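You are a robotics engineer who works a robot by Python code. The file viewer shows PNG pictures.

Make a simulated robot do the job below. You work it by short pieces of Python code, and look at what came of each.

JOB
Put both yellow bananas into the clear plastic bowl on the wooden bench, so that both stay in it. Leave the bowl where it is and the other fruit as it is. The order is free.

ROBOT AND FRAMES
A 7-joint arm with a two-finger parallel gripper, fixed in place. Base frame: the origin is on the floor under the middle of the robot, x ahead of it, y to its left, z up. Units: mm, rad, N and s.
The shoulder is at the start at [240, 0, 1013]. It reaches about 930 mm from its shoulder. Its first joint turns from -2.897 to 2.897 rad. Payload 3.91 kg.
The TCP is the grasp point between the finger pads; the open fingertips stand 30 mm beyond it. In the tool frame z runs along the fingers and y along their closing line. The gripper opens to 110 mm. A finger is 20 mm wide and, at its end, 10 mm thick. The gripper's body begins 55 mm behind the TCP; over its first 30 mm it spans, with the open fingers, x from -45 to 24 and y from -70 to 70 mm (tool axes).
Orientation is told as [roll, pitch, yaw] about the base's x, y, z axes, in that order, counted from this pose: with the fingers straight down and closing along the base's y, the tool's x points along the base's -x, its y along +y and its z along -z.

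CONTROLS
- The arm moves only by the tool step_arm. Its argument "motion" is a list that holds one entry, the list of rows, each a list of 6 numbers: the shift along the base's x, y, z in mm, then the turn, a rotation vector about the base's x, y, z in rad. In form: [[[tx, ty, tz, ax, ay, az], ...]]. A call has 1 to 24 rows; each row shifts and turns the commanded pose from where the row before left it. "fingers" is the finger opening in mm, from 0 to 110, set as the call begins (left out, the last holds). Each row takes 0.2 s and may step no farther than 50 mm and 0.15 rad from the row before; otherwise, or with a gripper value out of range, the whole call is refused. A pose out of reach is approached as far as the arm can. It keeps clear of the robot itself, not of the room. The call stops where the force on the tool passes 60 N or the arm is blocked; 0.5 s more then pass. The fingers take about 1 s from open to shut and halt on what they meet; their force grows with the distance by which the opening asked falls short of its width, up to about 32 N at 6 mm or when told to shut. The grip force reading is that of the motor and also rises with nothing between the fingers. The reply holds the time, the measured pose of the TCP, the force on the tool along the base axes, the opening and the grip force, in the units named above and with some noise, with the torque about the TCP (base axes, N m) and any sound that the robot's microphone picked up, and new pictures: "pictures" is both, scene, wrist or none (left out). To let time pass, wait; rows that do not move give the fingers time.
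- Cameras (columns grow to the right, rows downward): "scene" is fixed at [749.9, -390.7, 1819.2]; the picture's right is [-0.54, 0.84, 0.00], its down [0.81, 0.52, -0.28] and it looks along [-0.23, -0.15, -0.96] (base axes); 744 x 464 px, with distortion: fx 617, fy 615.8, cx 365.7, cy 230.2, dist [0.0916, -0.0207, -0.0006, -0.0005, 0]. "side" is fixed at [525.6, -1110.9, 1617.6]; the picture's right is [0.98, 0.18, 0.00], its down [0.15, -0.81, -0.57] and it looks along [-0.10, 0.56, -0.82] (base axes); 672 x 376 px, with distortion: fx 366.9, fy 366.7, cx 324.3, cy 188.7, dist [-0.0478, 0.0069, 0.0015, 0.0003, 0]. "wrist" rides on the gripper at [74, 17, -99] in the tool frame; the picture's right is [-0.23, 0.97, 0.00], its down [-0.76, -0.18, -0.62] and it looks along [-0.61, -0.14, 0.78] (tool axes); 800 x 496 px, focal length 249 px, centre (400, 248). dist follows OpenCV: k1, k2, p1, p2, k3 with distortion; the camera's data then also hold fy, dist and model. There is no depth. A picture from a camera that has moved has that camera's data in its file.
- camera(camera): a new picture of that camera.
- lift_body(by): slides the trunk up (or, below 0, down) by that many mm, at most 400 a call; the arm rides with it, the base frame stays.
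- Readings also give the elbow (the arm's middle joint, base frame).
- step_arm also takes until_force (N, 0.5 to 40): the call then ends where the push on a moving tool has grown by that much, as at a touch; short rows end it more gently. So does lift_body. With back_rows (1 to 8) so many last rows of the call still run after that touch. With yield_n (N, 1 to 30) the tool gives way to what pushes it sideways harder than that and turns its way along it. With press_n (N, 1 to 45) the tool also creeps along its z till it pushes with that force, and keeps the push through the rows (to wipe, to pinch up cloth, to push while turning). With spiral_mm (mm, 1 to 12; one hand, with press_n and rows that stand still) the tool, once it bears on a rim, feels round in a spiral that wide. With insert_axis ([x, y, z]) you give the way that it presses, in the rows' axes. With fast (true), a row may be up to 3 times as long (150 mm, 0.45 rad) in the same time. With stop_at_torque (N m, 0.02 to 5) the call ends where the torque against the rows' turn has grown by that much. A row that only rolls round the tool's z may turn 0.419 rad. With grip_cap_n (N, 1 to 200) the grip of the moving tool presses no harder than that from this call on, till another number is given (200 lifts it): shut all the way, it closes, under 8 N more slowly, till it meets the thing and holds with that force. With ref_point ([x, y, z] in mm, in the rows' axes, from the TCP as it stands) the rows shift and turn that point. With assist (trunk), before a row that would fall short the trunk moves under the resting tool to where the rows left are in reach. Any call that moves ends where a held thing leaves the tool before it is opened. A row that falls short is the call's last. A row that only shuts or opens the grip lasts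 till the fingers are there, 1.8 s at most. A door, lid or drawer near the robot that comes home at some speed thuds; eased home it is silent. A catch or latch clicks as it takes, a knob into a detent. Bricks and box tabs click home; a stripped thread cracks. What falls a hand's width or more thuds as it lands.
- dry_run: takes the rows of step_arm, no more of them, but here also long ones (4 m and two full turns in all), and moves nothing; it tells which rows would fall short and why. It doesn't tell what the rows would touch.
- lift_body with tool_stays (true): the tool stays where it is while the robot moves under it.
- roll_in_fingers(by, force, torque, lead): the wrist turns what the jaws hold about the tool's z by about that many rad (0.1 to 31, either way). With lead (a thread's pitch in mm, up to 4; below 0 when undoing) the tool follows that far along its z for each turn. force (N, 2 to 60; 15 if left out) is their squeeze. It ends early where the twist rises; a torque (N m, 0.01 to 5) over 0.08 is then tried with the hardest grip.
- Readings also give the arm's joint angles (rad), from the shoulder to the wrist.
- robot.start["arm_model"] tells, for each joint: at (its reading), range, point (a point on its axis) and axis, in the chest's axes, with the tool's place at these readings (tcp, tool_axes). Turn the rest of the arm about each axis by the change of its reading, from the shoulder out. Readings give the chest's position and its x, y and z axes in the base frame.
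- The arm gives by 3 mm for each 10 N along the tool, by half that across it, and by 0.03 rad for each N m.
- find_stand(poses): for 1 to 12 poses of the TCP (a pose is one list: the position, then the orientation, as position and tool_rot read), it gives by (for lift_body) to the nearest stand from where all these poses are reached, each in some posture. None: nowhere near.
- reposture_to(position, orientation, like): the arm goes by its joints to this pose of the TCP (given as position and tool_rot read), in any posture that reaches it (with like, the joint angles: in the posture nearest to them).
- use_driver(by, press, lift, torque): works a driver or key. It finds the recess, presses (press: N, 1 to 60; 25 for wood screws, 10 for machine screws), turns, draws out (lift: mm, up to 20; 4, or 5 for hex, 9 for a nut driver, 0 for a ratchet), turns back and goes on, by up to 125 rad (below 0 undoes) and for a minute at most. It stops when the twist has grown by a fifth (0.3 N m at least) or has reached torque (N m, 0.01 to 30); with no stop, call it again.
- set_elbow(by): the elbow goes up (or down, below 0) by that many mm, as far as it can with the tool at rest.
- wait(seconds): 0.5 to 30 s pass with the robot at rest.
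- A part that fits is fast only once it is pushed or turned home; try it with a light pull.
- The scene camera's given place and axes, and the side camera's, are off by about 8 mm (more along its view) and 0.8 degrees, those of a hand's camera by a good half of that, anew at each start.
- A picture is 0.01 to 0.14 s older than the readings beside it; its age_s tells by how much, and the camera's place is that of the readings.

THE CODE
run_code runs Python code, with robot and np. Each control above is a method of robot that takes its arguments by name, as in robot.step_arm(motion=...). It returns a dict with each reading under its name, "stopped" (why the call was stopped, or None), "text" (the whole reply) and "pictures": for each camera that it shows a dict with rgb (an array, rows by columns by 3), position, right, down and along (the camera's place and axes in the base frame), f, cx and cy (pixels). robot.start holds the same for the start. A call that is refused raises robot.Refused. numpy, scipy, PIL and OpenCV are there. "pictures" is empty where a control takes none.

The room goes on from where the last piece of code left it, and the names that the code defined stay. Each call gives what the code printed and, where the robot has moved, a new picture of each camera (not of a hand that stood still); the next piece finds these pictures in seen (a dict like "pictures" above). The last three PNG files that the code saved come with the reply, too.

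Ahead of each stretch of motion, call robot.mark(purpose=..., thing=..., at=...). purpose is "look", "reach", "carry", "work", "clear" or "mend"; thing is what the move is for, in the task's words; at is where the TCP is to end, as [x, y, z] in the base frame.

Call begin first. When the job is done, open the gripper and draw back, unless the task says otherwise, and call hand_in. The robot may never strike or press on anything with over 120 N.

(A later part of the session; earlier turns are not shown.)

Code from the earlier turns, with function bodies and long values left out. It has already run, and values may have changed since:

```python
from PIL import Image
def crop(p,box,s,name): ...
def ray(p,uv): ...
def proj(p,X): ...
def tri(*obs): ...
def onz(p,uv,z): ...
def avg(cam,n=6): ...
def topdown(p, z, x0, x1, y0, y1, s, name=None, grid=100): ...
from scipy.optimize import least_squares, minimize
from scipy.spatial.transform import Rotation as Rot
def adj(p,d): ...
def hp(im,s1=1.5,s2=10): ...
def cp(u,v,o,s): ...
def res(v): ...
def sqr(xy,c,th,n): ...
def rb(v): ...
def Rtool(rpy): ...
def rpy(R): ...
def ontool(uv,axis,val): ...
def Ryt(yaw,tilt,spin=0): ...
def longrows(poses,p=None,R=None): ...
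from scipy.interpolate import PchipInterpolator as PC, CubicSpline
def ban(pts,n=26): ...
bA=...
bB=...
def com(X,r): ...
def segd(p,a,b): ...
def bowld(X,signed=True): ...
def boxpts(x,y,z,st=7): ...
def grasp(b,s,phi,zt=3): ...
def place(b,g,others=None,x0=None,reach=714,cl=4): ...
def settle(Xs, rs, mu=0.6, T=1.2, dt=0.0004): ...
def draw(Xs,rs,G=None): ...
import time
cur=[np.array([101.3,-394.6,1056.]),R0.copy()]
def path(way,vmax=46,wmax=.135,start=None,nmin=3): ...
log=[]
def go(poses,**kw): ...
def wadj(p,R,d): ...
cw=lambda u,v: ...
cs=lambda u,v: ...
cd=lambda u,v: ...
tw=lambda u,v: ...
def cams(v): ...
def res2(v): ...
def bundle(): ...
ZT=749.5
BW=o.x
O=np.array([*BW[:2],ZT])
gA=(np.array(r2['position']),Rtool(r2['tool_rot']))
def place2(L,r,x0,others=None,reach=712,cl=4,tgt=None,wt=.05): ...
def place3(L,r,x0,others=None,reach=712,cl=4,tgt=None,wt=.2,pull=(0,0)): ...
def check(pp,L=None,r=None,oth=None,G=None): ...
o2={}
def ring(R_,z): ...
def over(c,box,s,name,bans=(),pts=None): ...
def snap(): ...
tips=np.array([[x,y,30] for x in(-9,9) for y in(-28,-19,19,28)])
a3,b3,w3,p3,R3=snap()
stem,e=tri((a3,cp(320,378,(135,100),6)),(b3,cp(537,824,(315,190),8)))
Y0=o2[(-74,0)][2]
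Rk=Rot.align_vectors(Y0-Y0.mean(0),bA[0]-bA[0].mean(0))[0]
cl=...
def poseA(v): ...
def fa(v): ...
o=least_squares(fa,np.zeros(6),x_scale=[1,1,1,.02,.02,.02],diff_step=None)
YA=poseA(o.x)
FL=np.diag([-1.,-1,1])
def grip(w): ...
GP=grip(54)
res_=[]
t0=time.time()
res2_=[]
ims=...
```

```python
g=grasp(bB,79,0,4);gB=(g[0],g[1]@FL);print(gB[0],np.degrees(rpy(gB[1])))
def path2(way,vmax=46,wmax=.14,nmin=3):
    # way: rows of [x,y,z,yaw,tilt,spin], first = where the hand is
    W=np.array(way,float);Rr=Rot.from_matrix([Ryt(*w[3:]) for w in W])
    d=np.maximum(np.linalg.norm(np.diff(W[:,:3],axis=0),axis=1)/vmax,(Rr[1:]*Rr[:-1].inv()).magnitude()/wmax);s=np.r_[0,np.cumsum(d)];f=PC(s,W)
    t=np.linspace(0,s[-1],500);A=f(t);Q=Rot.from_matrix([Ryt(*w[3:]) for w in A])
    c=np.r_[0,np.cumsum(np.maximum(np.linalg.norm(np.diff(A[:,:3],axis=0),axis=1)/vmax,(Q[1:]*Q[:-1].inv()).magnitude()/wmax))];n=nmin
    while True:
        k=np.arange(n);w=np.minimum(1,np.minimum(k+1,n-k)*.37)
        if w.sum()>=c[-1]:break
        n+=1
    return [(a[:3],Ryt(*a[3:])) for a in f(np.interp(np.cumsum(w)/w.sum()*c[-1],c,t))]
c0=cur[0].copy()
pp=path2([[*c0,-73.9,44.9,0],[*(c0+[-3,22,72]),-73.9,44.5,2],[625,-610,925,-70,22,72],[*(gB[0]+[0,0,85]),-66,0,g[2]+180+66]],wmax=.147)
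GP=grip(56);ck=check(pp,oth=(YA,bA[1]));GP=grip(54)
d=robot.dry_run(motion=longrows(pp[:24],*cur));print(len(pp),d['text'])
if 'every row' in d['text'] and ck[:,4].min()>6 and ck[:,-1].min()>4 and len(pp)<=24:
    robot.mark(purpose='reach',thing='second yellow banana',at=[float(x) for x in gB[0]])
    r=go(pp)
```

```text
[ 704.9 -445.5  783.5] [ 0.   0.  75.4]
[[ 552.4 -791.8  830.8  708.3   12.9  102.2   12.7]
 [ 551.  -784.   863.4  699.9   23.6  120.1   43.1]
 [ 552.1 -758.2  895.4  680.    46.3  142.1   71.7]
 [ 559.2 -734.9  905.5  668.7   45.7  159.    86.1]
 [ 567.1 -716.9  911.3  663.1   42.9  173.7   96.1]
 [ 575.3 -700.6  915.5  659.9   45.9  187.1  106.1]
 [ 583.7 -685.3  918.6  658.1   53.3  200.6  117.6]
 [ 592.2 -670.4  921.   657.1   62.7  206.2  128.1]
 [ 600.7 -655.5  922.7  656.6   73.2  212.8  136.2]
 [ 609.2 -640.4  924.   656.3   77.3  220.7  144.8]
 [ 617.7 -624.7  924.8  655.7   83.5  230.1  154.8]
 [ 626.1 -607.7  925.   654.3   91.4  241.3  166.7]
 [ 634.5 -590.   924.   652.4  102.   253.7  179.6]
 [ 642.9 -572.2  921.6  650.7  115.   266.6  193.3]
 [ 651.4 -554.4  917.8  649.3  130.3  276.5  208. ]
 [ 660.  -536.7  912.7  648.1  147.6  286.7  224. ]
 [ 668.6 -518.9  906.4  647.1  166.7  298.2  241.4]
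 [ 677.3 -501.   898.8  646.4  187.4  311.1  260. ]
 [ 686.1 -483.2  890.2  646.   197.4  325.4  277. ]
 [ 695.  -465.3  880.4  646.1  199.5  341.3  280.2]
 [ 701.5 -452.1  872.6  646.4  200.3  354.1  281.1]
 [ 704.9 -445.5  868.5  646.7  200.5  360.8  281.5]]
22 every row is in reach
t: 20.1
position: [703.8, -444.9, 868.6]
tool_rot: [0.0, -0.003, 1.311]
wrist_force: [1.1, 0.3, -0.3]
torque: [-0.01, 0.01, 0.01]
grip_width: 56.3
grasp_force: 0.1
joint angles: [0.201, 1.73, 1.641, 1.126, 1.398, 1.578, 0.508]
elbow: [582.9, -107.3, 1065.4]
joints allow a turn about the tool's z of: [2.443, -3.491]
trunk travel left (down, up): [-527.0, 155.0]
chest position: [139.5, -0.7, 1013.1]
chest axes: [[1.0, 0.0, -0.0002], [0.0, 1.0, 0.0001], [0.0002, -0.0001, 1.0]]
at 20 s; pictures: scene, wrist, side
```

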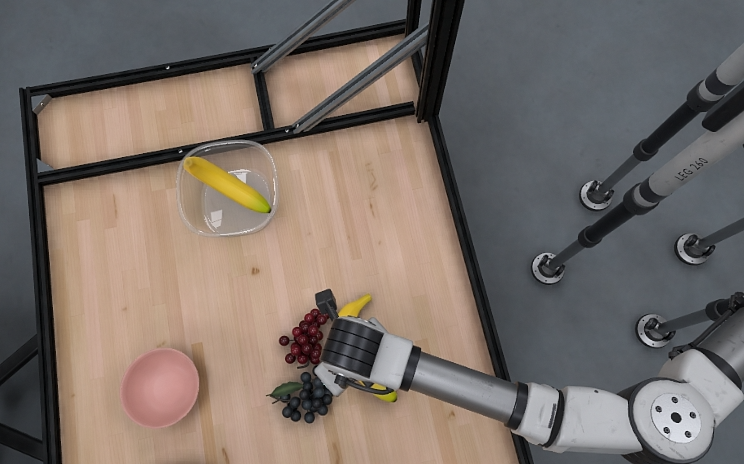

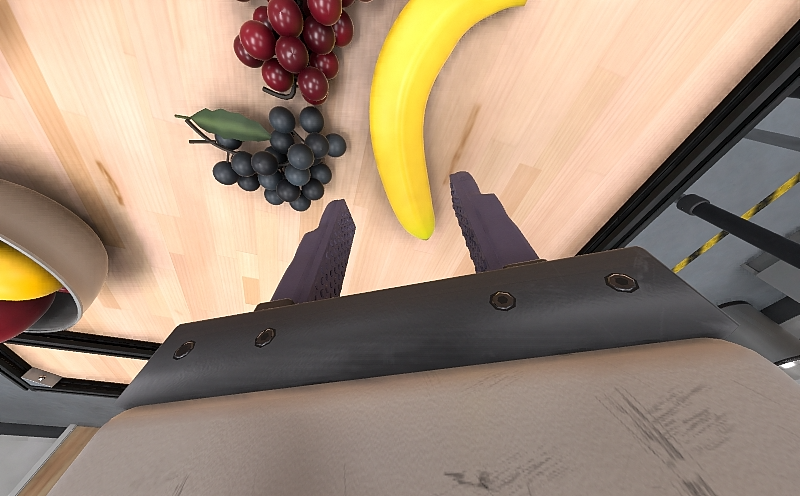

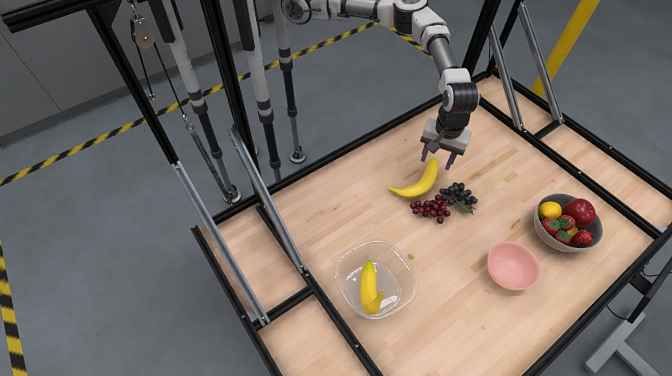

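```python
a4,b4,w4,p4,R4=snap()
ft=np.array([[x,y,18] for x in(-10,0,10) for y in(-34,-24,24,34)])@gB[1].T+gB[0]
over(w4,(230,0,560,260),4,'a.png',[(bB[0],bB[1])],ft)
over(a4,(160,120,300,250),7,'b.png',[(YA,bA[1])]);over(b4,(320,225,435,335),8,'c.png',[(YA,bA[1])])
LB=(bB[0]-gB[0])@gB[1];rng=np.random.default_rng(0);oB={}
for sp in(250,262,274,286):
    b=place3(LB,bB[1],[570,-778,840,-70,42,sp],(YA,bA[1]),reach=708,cl=3,tgt=(-70,sp),wt=.3);oB[sp]=b;print(b[0],com(b[2],bB[1])-O)
    for mu in(.3,.6,1.):
        Z=settle([YA,b[2]+np.r_[rng.uniform(-2.5,2.5,2),1]],[bA[1],bB[1]],mu,.8)
        print('   ',mu,com(Z[1],bB[1])-O,Z[1][0]-O,Z[1][-1]-O,round(sqr(Z[1][:,:2],BW[:2],BW[2],BW[3]).max()))
```

```text
[ 580.3 -772.6  832.7  -69.9   41.9  250. ] [19.6  2.  82.7]
    0.3 [20.2  9.2 67.7] [-74.5  19.   58.7] [ 72.2 -37.5 132.4] 77
    0.6 [20.9  8.7 68. ] [-73.3  22.8  60.5] [ 72.8 -30.8 137.4] 74
    1.0 [22.3 11.3 68.2] [-71.7  23.4  56.1] [ 71.  -37.1 134.3] 76
[ 581.2 -768.7  835.5  -69.9   40.7  262.3] [23.3  9.2 83.2]
    0.3 [18.  11.3 67.8] [-76.1   2.7  53.5] [ 77.8 -39.4 121.7] 83
    0.6 [19.2 13.1 68.4] [-74.4   3.9  51.7] [ 78.4 -38.5 122.2] 83
    1.0 [21.6  8.6 70.3] [-71.3  -3.8  51.1] [ 81.3 -41.7 124.8] 87
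[ 573.  -773.9  838.   -70.6   43.6  273.2] [16.8  6.6 84.8]
    0.3 [16.9 14.1 70.3] [-78.    6.4  61.6] [ 73.4   6.3 146.5] 72
    0.6 [17.9  6.  71.9] [-74.2 -18.5  65.1] [ 79.6  -2.5 144. ] 74
    1.0 [18.3  7.2 71.8] [-73.  -19.3  62.1] [ 80.8  -8.7 141.9] 74
[ 561.  -781.   840.1  -70.4   44.5  286.1] [ 6.1  3.2 84.3]
    0.3 [ 1.9 11.3 67.9] [-89.8   7.4  94.8] [ 81.7  19.1 119.2] 82
    0.6 [ 2.2 11.3 67.7] [-89.4  10.1  94.8] [ 82.3  18.3 118.8] 82
    1.0 [ 6.9 -2.7 72.4] [-83.  -26.4  94.8] [ 79.2  26.6 127. ] 83
at 20 s; pictures: a.png, b.png, c.png
```

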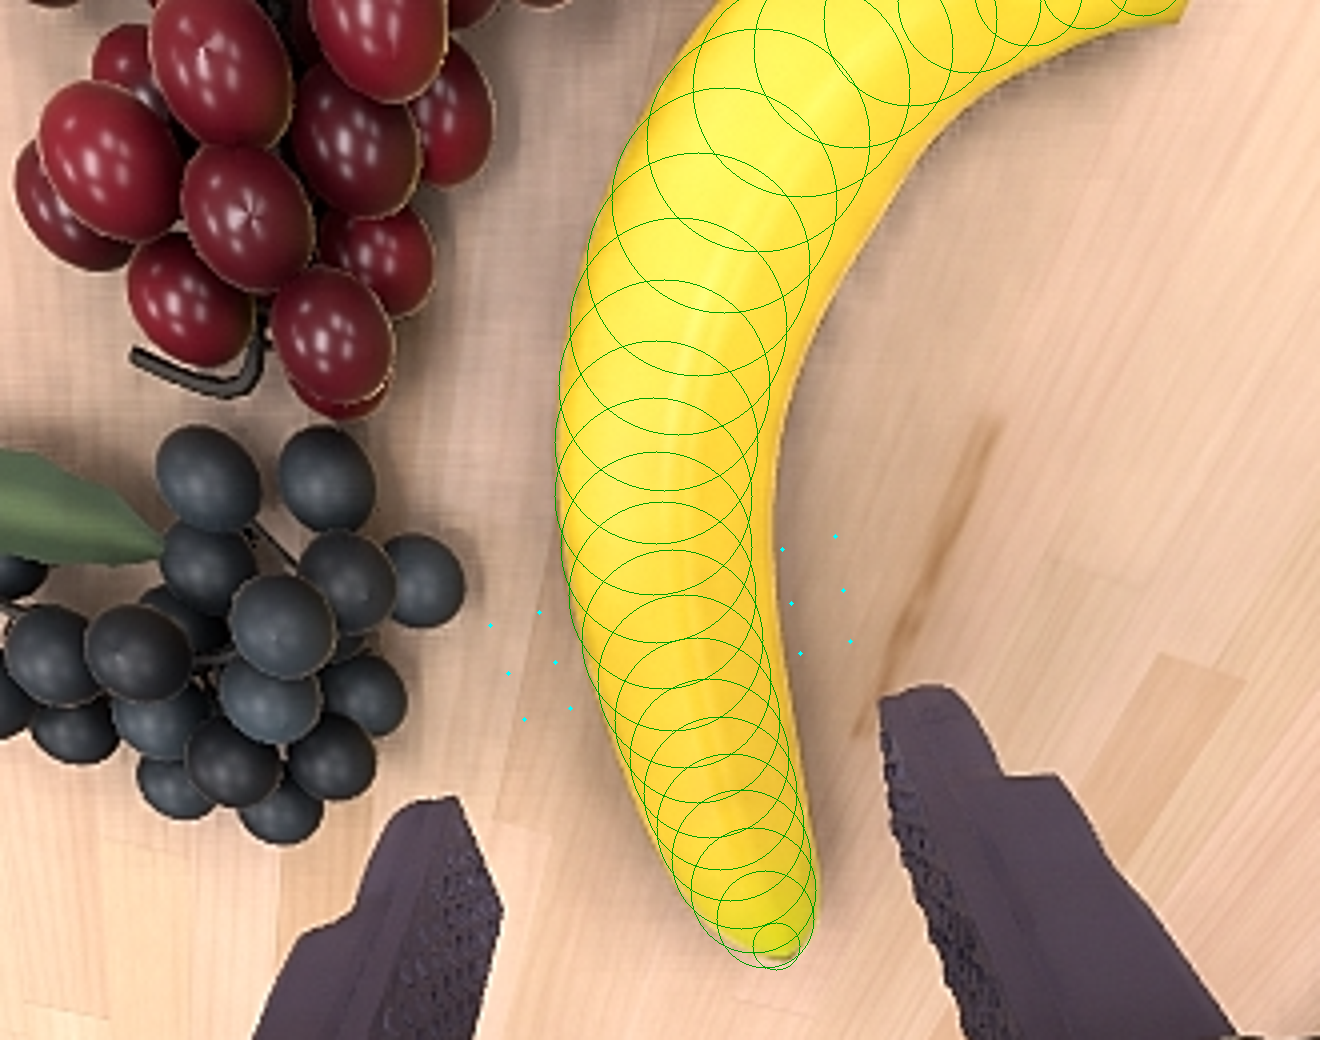

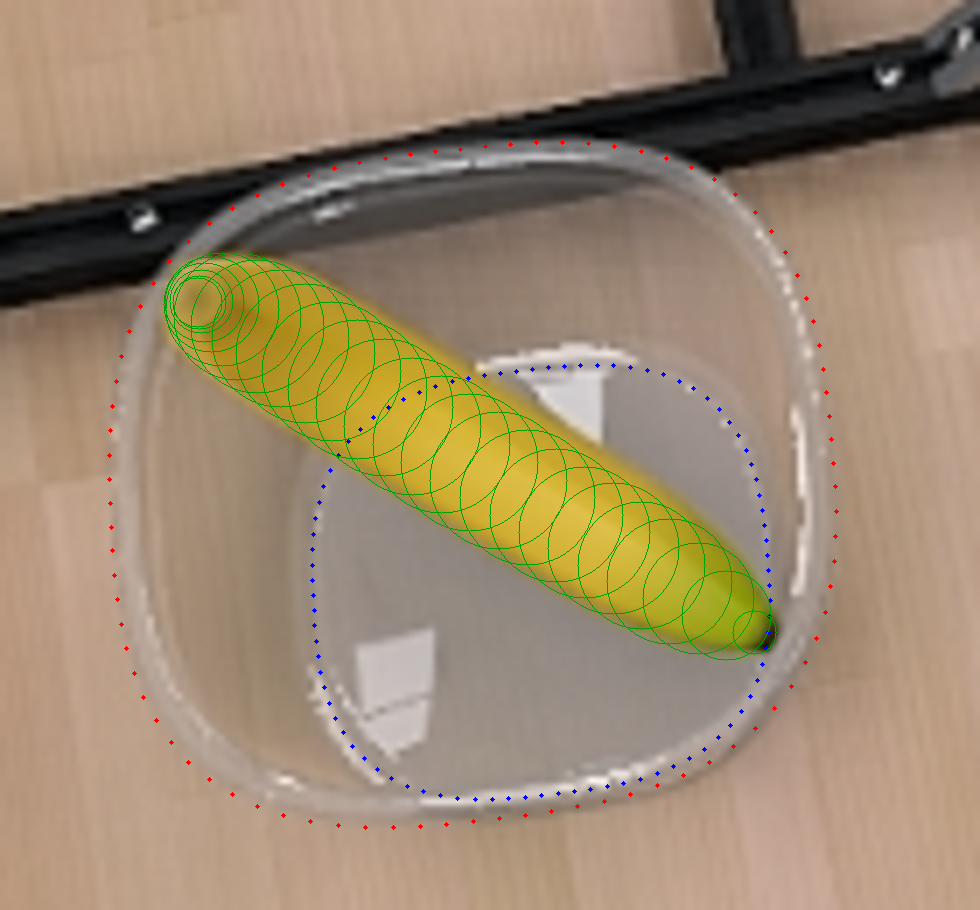

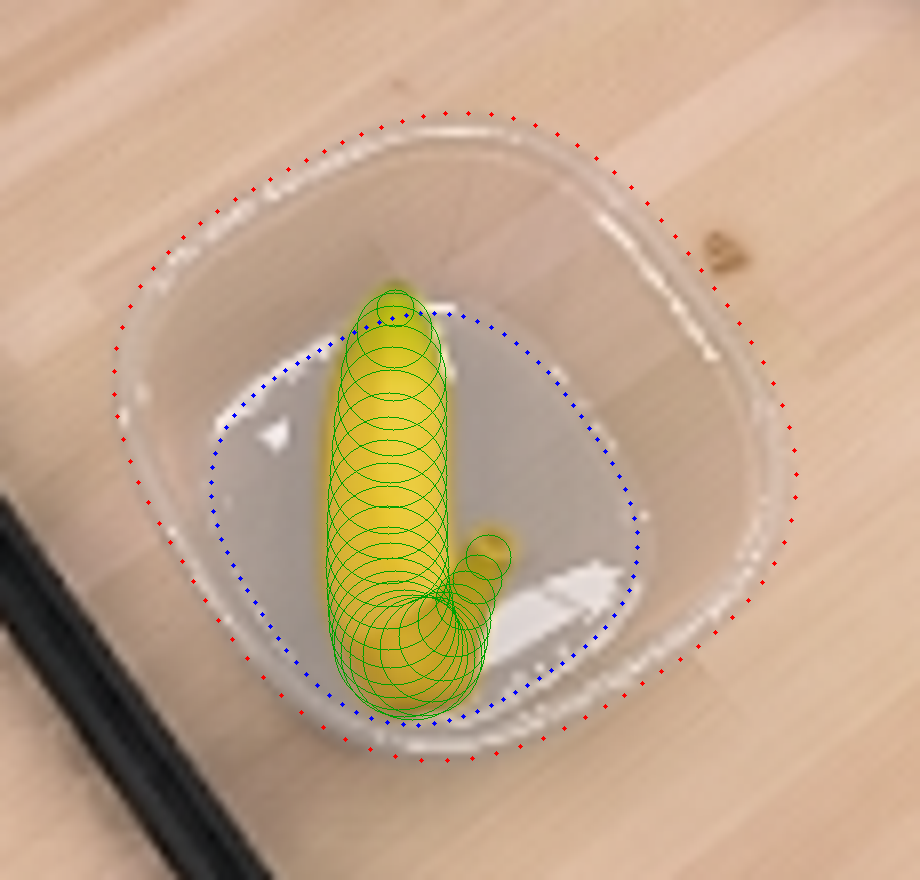

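```python
sh=2*gB[1][:,1];bB[0][:]+=sh*.8
r=go(path([(gB[0]+sh+[0,0,45],gB[1]),(gB[0]+sh,gB[1])],vmax=18),fingers=51)
if not r['stopped'] and np.linalg.norm(r['wrist_force'])<4:
    r=go([tuple(cur)],fingers=0,grip_cap_n=20)
```

```text
t: 21.9
position: [703.4, -445.0, 785.0]
tool_rot: [0.0, -0.004, 1.311]
wrist_force: [-0.1, -0.1, 0.1]
torque: [0.01, 0.01, -0.03]
grip_width: 51.5
grasp_force: 0.1
joint angles: [0.199, 1.62, 1.712, 1.15, 1.468, 1.464, 0.492]
elbow: [584.9, -105.2, 1026.7]
joints allow a turn about the tool's z of: [2.443, -3.491]
trunk travel left (down, up): [-527.0, 155.0]
chest position: [139.4, -0.6, 1013.2]
chest axes: [[1.0, 0.0, 0.0001], [0.0, 1.0, 0.0], [-0.0001, 0.0, 1.0]]
t: 22.8
position: [703.4, -444.9, 785.2]
tool_rot: [0.0, -0.003, 1.311]
wrist_force: [0.3, 0.7, -0.8]
mean force: [-0.02, -0.13, 0.11]
torque: [-0.02, -0.01, 0.0]
grip_width: 37.3
grasp_force: 12.6
joint angles: [0.199, 1.62, 1.712, 1.15, 1.468, 1.464, 0.492]
elbow: [584.9, -105.2, 1026.7]
joints allow a turn about the tool's z of: [2.443, -3.491]
trunk travel left (down, up): [-527.0, 155.0]
chest position: [139.4, -0.6, 1013.1]
chest axes: [[1.0, 0.0, 0.0], [0.0, 1.0, 0.0], [0.0, 0.0, 1.0]]
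at 23 s; pictures: scene, wrist, side
```

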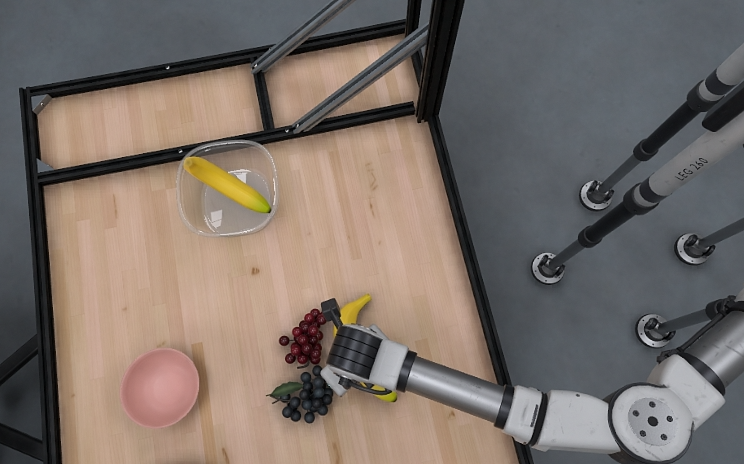

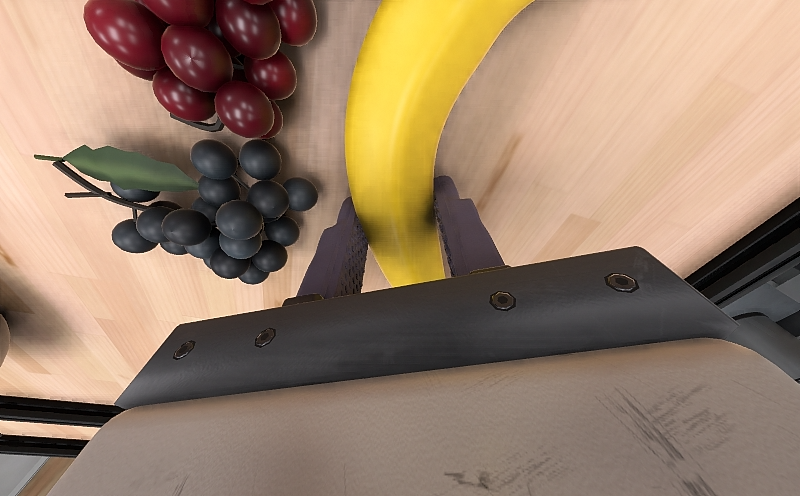

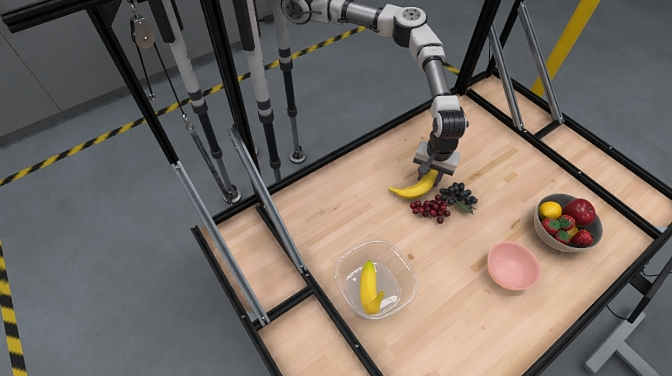

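```python
BW[:2]+=[-1,-1];O=np.array([*BW[:2],ZT])
r5=log[-1];gB=(np.array(r5['position']),Rtool(r5['tool_rot']));LB=(bB[0]-gB[0])@gB[1]
rA=bA[1]+np.where(bA[1]>15,1,0);rB=bB[1]+np.where(bB[1]>15,.7,0)
b=place3(LB,rB,[580,-773,836,-70,42,250],(YA,rA),reach=709,cl=3,tgt=(-70,250),wt=.3);vB=b[0];print(vB,com(b[2],rB)-O,b[2][0]-O,b[2][-1]-O)
pB,RB=vB[:3],Ryt(*vB[3:]);c0=cur[0].copy();s0=g[2]+180+66
pp=path2([[*c0,-66,0,s0],[*(c0+[-5,2,62]),-66,0,s0],[645,-590,930,-68,20,195],[*(pB+[0,0,80]),*vB[3:]]])
dn=[(pB+[0,0,z],RB) for z in(60,45,30,20,10,0)]
ck=check(pp+dn,LB,rB,(YA,rA),grip(38))[:len(pp)]
d=robot.dry_run(motion=longrows(pp+dn[-1:],*cur));print(len(pp),d['text'])
if 'every row' in d['text'] and ck[:,4].min()>15 and ck[:,6].min()>12 and ck[:,8:].min()>6:
    robot.mark(purpose='carry',thing='second yellow banana',at=[float(x) for x in pB])
    r=go(pp)
    a5,b5,w5,p5,R5=snap();X=LB@R5.T+p5
    over(a5,(135,100,335,260),6,'a.png',[(X,rB)],tips@R5.T+p5);over(b5,(315,190,455,330),8,'b.png',[(X,rB)],tips@R5.T+p5)
```

```text
[ 579.4 -773.6  832.4  -69.9   41.7  250. ] [20.2  1.3 81. ] [-71.8  -1.2  55.6] [ 71.7 -58.5 134.9]
[[ 702.  -443.9  799.9  640.7  169.2  346.5  175.1   12.1  221.3  243.5]
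 [ 699.6 -443.   832.7  638.8  182.4  350.3  168.8   44.9  225.5  260.4]
 [ 690.5 -452.4  872.9  637.4  196.9  349.7  155.6   86.1  222.7  276.5]
 [ 682.6 -472.3  892.4  639.   199.6  348.1  135.4  104.4  206.8  278.4]
 [ 676.  -492.4  904.8  641.5  189.   346.2  118.   114.2  189.6  261.9]
 [ 669.6 -512.7  914.   644.3  169.7  333.1  101.1  120.8  174.7  244.1]
 [ 663.3 -533.2  920.9  647.4  151.6  322.4   91.3  125.4  165.4  227. ]
 [ 656.9 -554.   926.1  650.7  134.7  310.5   89.8  128.1  161.   211. ]
 [ 650.1 -575.3  929.3  654.2  119.1  293.6   94.4  129.1  159.2  195.9]
 [ 642.3 -597.5  930.   657.8  104.5  277.8  101.2  128.2  139.5  180.7]
 [ 634.1 -620.5  929.9  662.2   89.6  264.1   92.8  127.2  123.2  164.1]
 [ 625.6 -644.1  929.5  667.4   79.3  253.4   73.2  126.7  111.   149.6]
 [ 617.  -668.2  928.4  673.7   74.1  244.4   56.   126.4  102.6  137.1]
 [ 608.1 -693.   926.5  680.9   60.   234.1   46.2  126.2   97.4  118.1]
 [ 599.1 -718.4  923.5  689.3   51.   220.7   44.4  125.8   94.1   92.3]
 [ 589.8 -744.3  919.2  698.7   53.4  207.9   47.5  124.9   75.    66.2]
 [ 582.9 -763.8  914.9  706.5   60.6  194.4   49.9  123.5   54.6   47.5]
 [ 579.4 -773.6  912.4  710.6   65.7  188.    48.8  122.6   44.5   38.5]
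 [ 579.4 -773.6  892.4  709.4   52.8  177.3   31.3  102.6   43.5   32.2]
 [ 579.4 -773.6  877.4  708.9   43.3  169.6   19.3   87.6   46.1   33.9]
 [ 579.4 -773.6  862.4  708.7   30.8  162.2   11.1   72.6   32.5   32. ]
 [ 579.4 -773.6  852.4  708.7   22.4  157.6    8.8   62.6   23.2   22.5]
 [ 579.4 -773.6  842.4  708.9   14.9  153.1    6.4   52.6   13.7   13.4]
 [ 579.4 -773.6  832.4  709.2    7.8  148.8    4.    42.6    4.4    4.9]]
18 every row is in reach
t: 27.0
position: [577.6, -773.2, 912.4]
tool_rot: [0.694, 0.23, -3.056]
wrist_force: [0.0, -0.3, -0.5]
torque: [0.02, -0.01, 0.01]
grip_width: 37.0
grasp_force: 18.0
joint angles: [0.859, 1.674, 1.648, 0.578, 1.632, 0.909, -1.496]
elbow: [449.4, -293.3, 1049.5]
joints allow a turn about the tool's z of: [4.363, -1.396]
trunk travel left (down, up): [-527.0, 155.0]
chest position: [139.5, -0.6, 1013.1]
chest axes: [[1.0, -0.0001, -0.0001], [0.0001, 1.0, 0.0], [0.0001, 0.0, 1.0]]
at 27 s; pictures: scene, wrist, side, a.png, b.png
```

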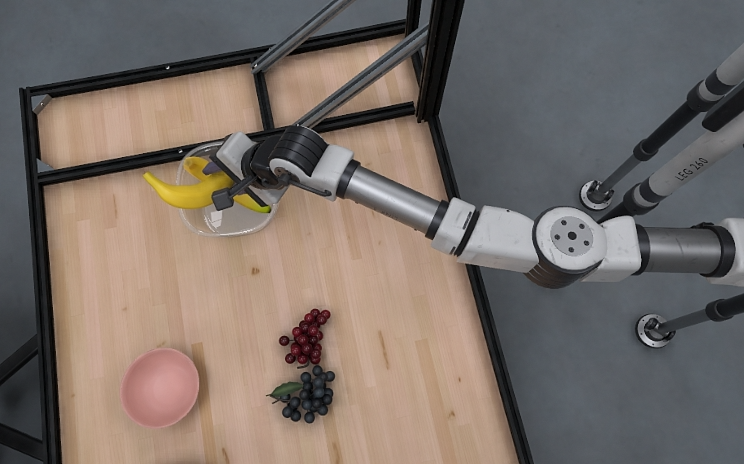

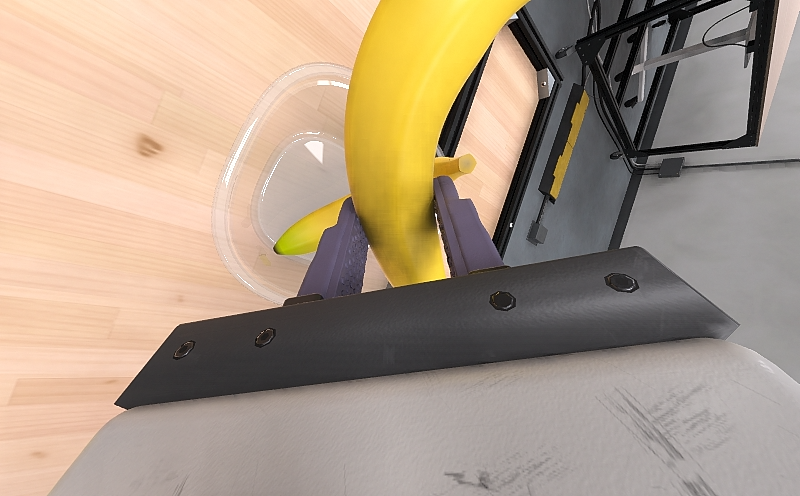

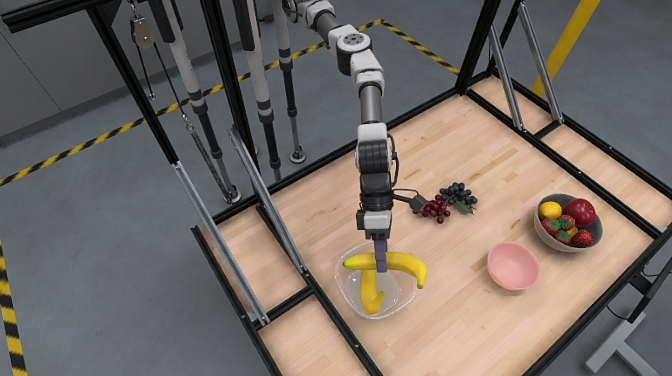

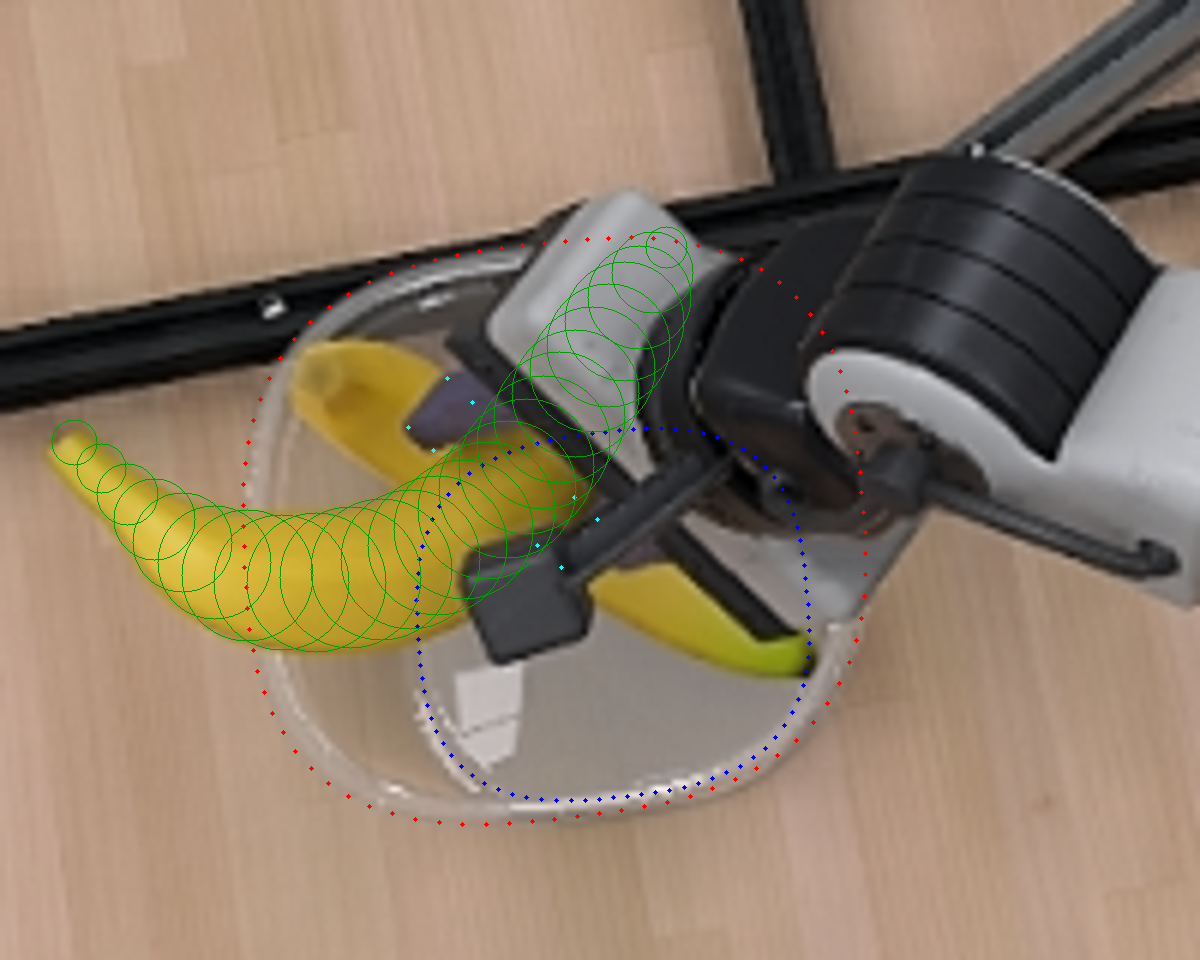

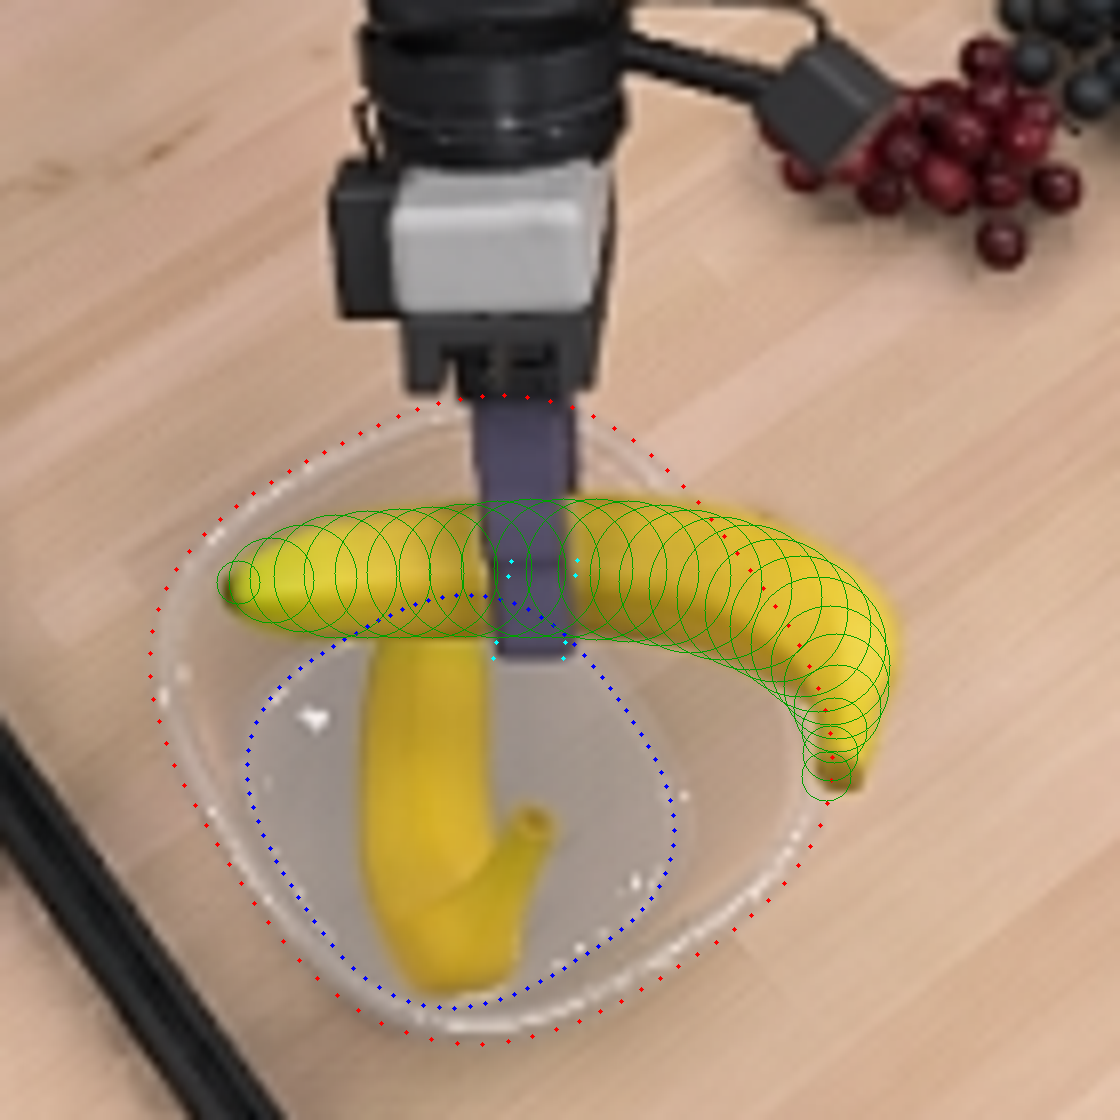

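```python
pB2=pB+[1.5,0,0]
r=go(path([(pB2+[0,0,14],RB)],vmax=22))
if not r['stopped']:
    r=go([(pB2+[0,0,z],RB) for z in(10,6,3,0)],until_force=1.5)
a5,b5,w5,p5,R5=snap()
over(a5,(135,100,335,260),6,'a.png');over(b5,(315,190,455,330),8,'b.png')
for w in(37,46,50,54,60):
    G=grip(w)@R5.T+p5;print(w,bowld(G,False).min(),(np.linalg.norm(G[:,None]-YA,axis=2)-rA).min())
```

```text
t: 28.4
position: [581.3, -773.4, 847.3]
tool_rot: [0.694, 0.23, -3.058]
wrist_force: [0.6, -0.3, -1.1]
torque: [0.02, 0.04, -0.02]
grip_width: 37.0
grasp_force: 18.5
joint angles: [0.848, 1.587, 1.681, 0.593, 1.67, 0.82, -1.522]
elbow: [452.9, -292.0, 1014.9]
joints allow a turn about the tool's z of: [4.538, -1.396]
trunk travel left (down, up): [-527.0, 155.0]
chest position: [139.5, -0.6, 1013.1]
chest axes: [[1.0, 0.0, -0.0001], [0.0, 1.0, 0.0001], [0.0001, -0.0001, 1.0]]
t: 29.6
position: [581.3, -774.4, 833.0]
tool_rot: [0.694, 0.23, -3.058]
wrist_force: [0.4, -0.2, -0.8]
torque: [0.0, 0.02, -0.01]
grip_width: 37.0
grasp_force: 18.3
joint angles: [0.853, 1.567, 1.686, 0.585, 1.676, 0.801, -1.524]
elbow: [450.5, -290.9, 1006.9]
joints allow a turn about the tool's z of: [4.538, -1.396]
trunk travel left (down, up): [-527.0, 155.0]
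chest position: [139.5, -0.7, 1013.1]
chest axes: [[1.0, 0.0, -0.0001], [0.0, 1.0, 0.0001], [0.0001, -0.0001, 1.0]]
37 7.284017096896761 6.502789516483059
46 7.284017096896761 5.5086099143792175
50 7.284017096896761 4.801594754593975
54 7.284017096896761 4.252852052569086
60 6.369685402908611 3.7518405928070884
at 30 s; pictures: scene, wrist, side, a.png, b.png
```

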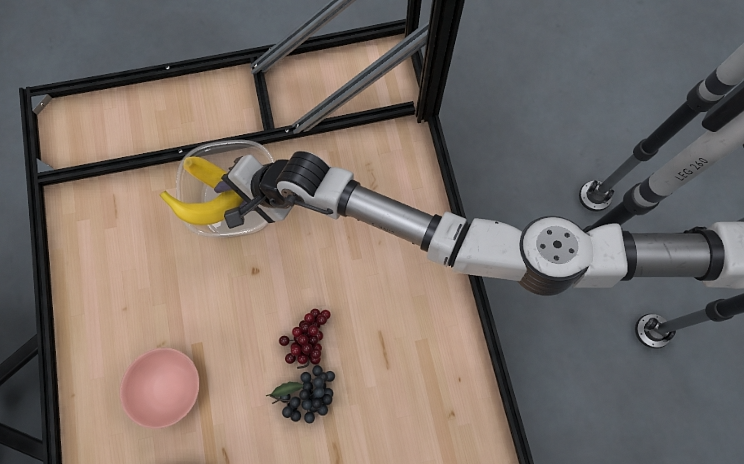

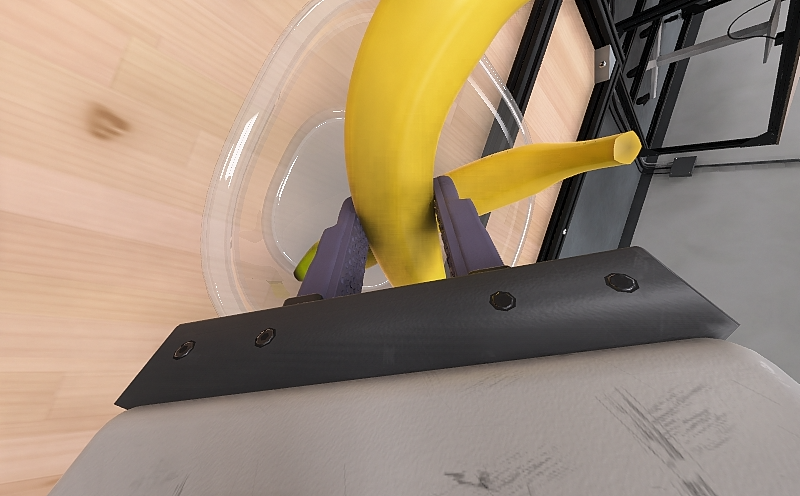

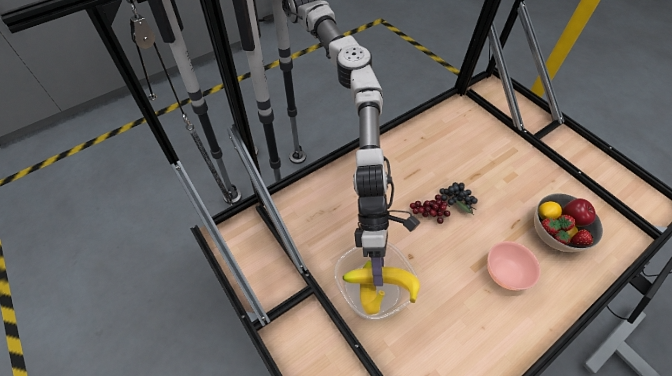

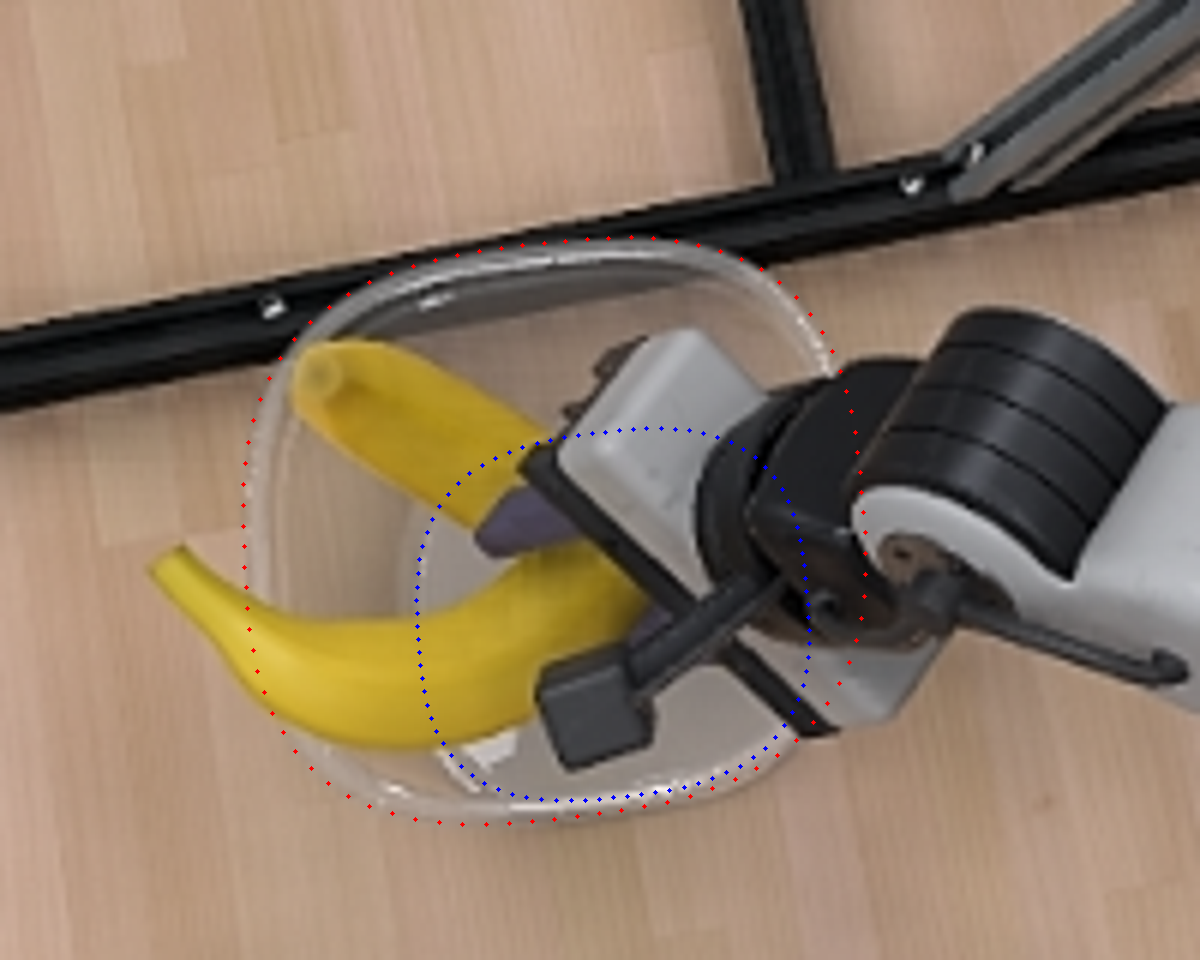

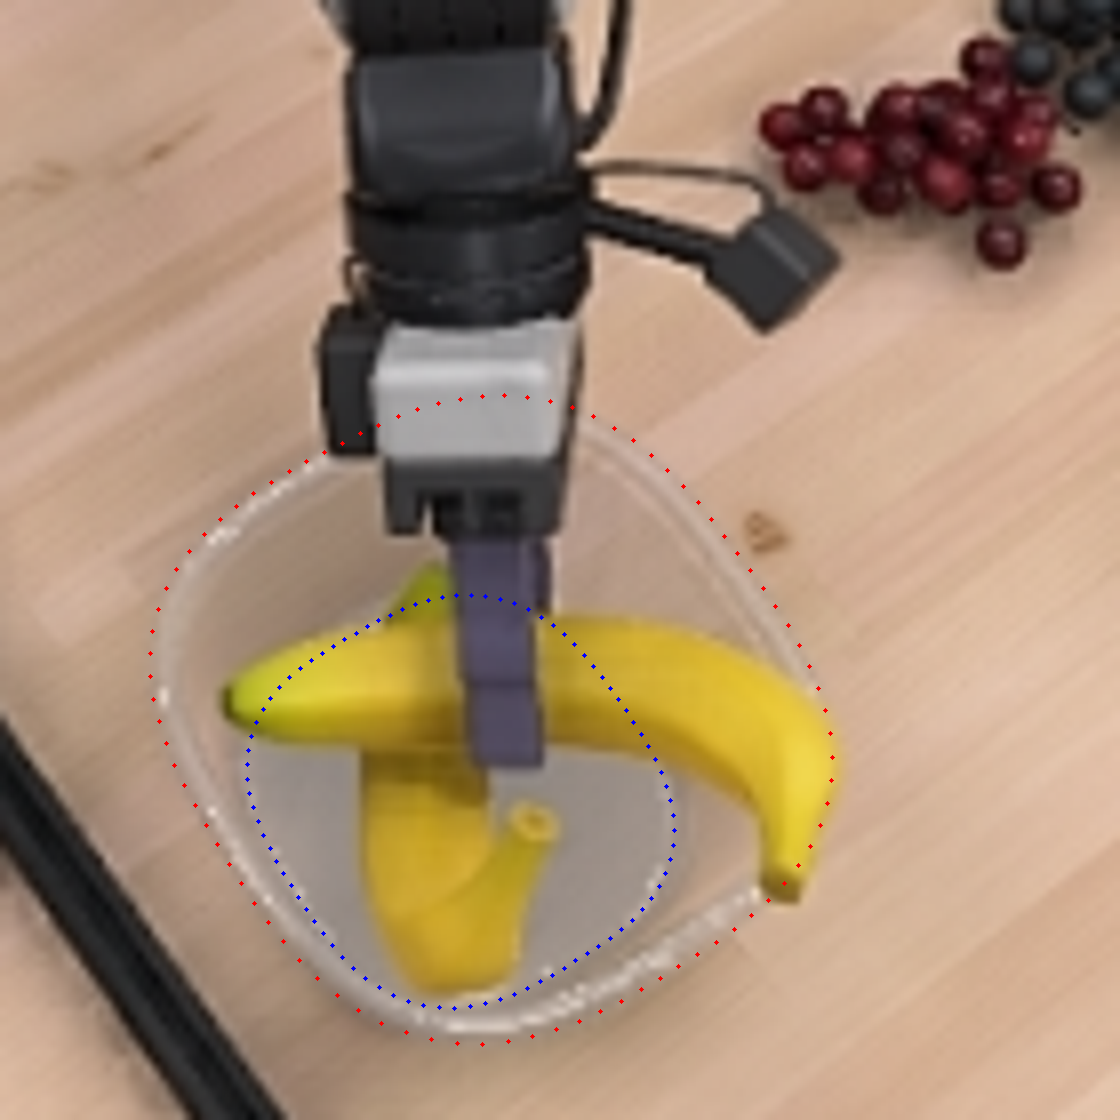

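```python
pEnd=cur[0]-135*RB[:,2]+[0,0,35]
robot.mark(purpose='clear',thing='second yellow banana',at=[float(x) for x in pEnd])
r=go([tuple(cur)],fingers=58)
time.sleep(.5)
a5,b5,w5,p5,R5=snap()
over(a5,(135,100,335,260),6,'a.png');over(b5,(315,190,455,330),8,'b.png')
```

```text
t: 30.4
position: [581.2, -774.4, 833.1]
tool_rot: [0.694, 0.23, -3.058]
wrist_force: [0.5, -0.2, -0.6]
mean force: [0.2, -0.11, -0.76]
torque: [-0.05, -0.01, 0.0]
grip_width: 58.0
grasp_force: 0.1
joint angles: [0.853, 1.567, 1.686, 0.585, 1.676, 0.801, -1.522]
elbow: [450.5, -290.9, 1006.9]
joints allow a turn about the tool's z of: [4.538, -1.396]
trunk travel left (down, up): [-527.0, 155.0]
chest position: [139.4, -0.6, 1013.1]
chest axes: [[1.0, 0.0, 0.0], [0.0, 1.0, 0.0], [0.0, 0.0, 1.0]]
at 30 s; pictures: scene, wrist, side, a.png, b.png
```

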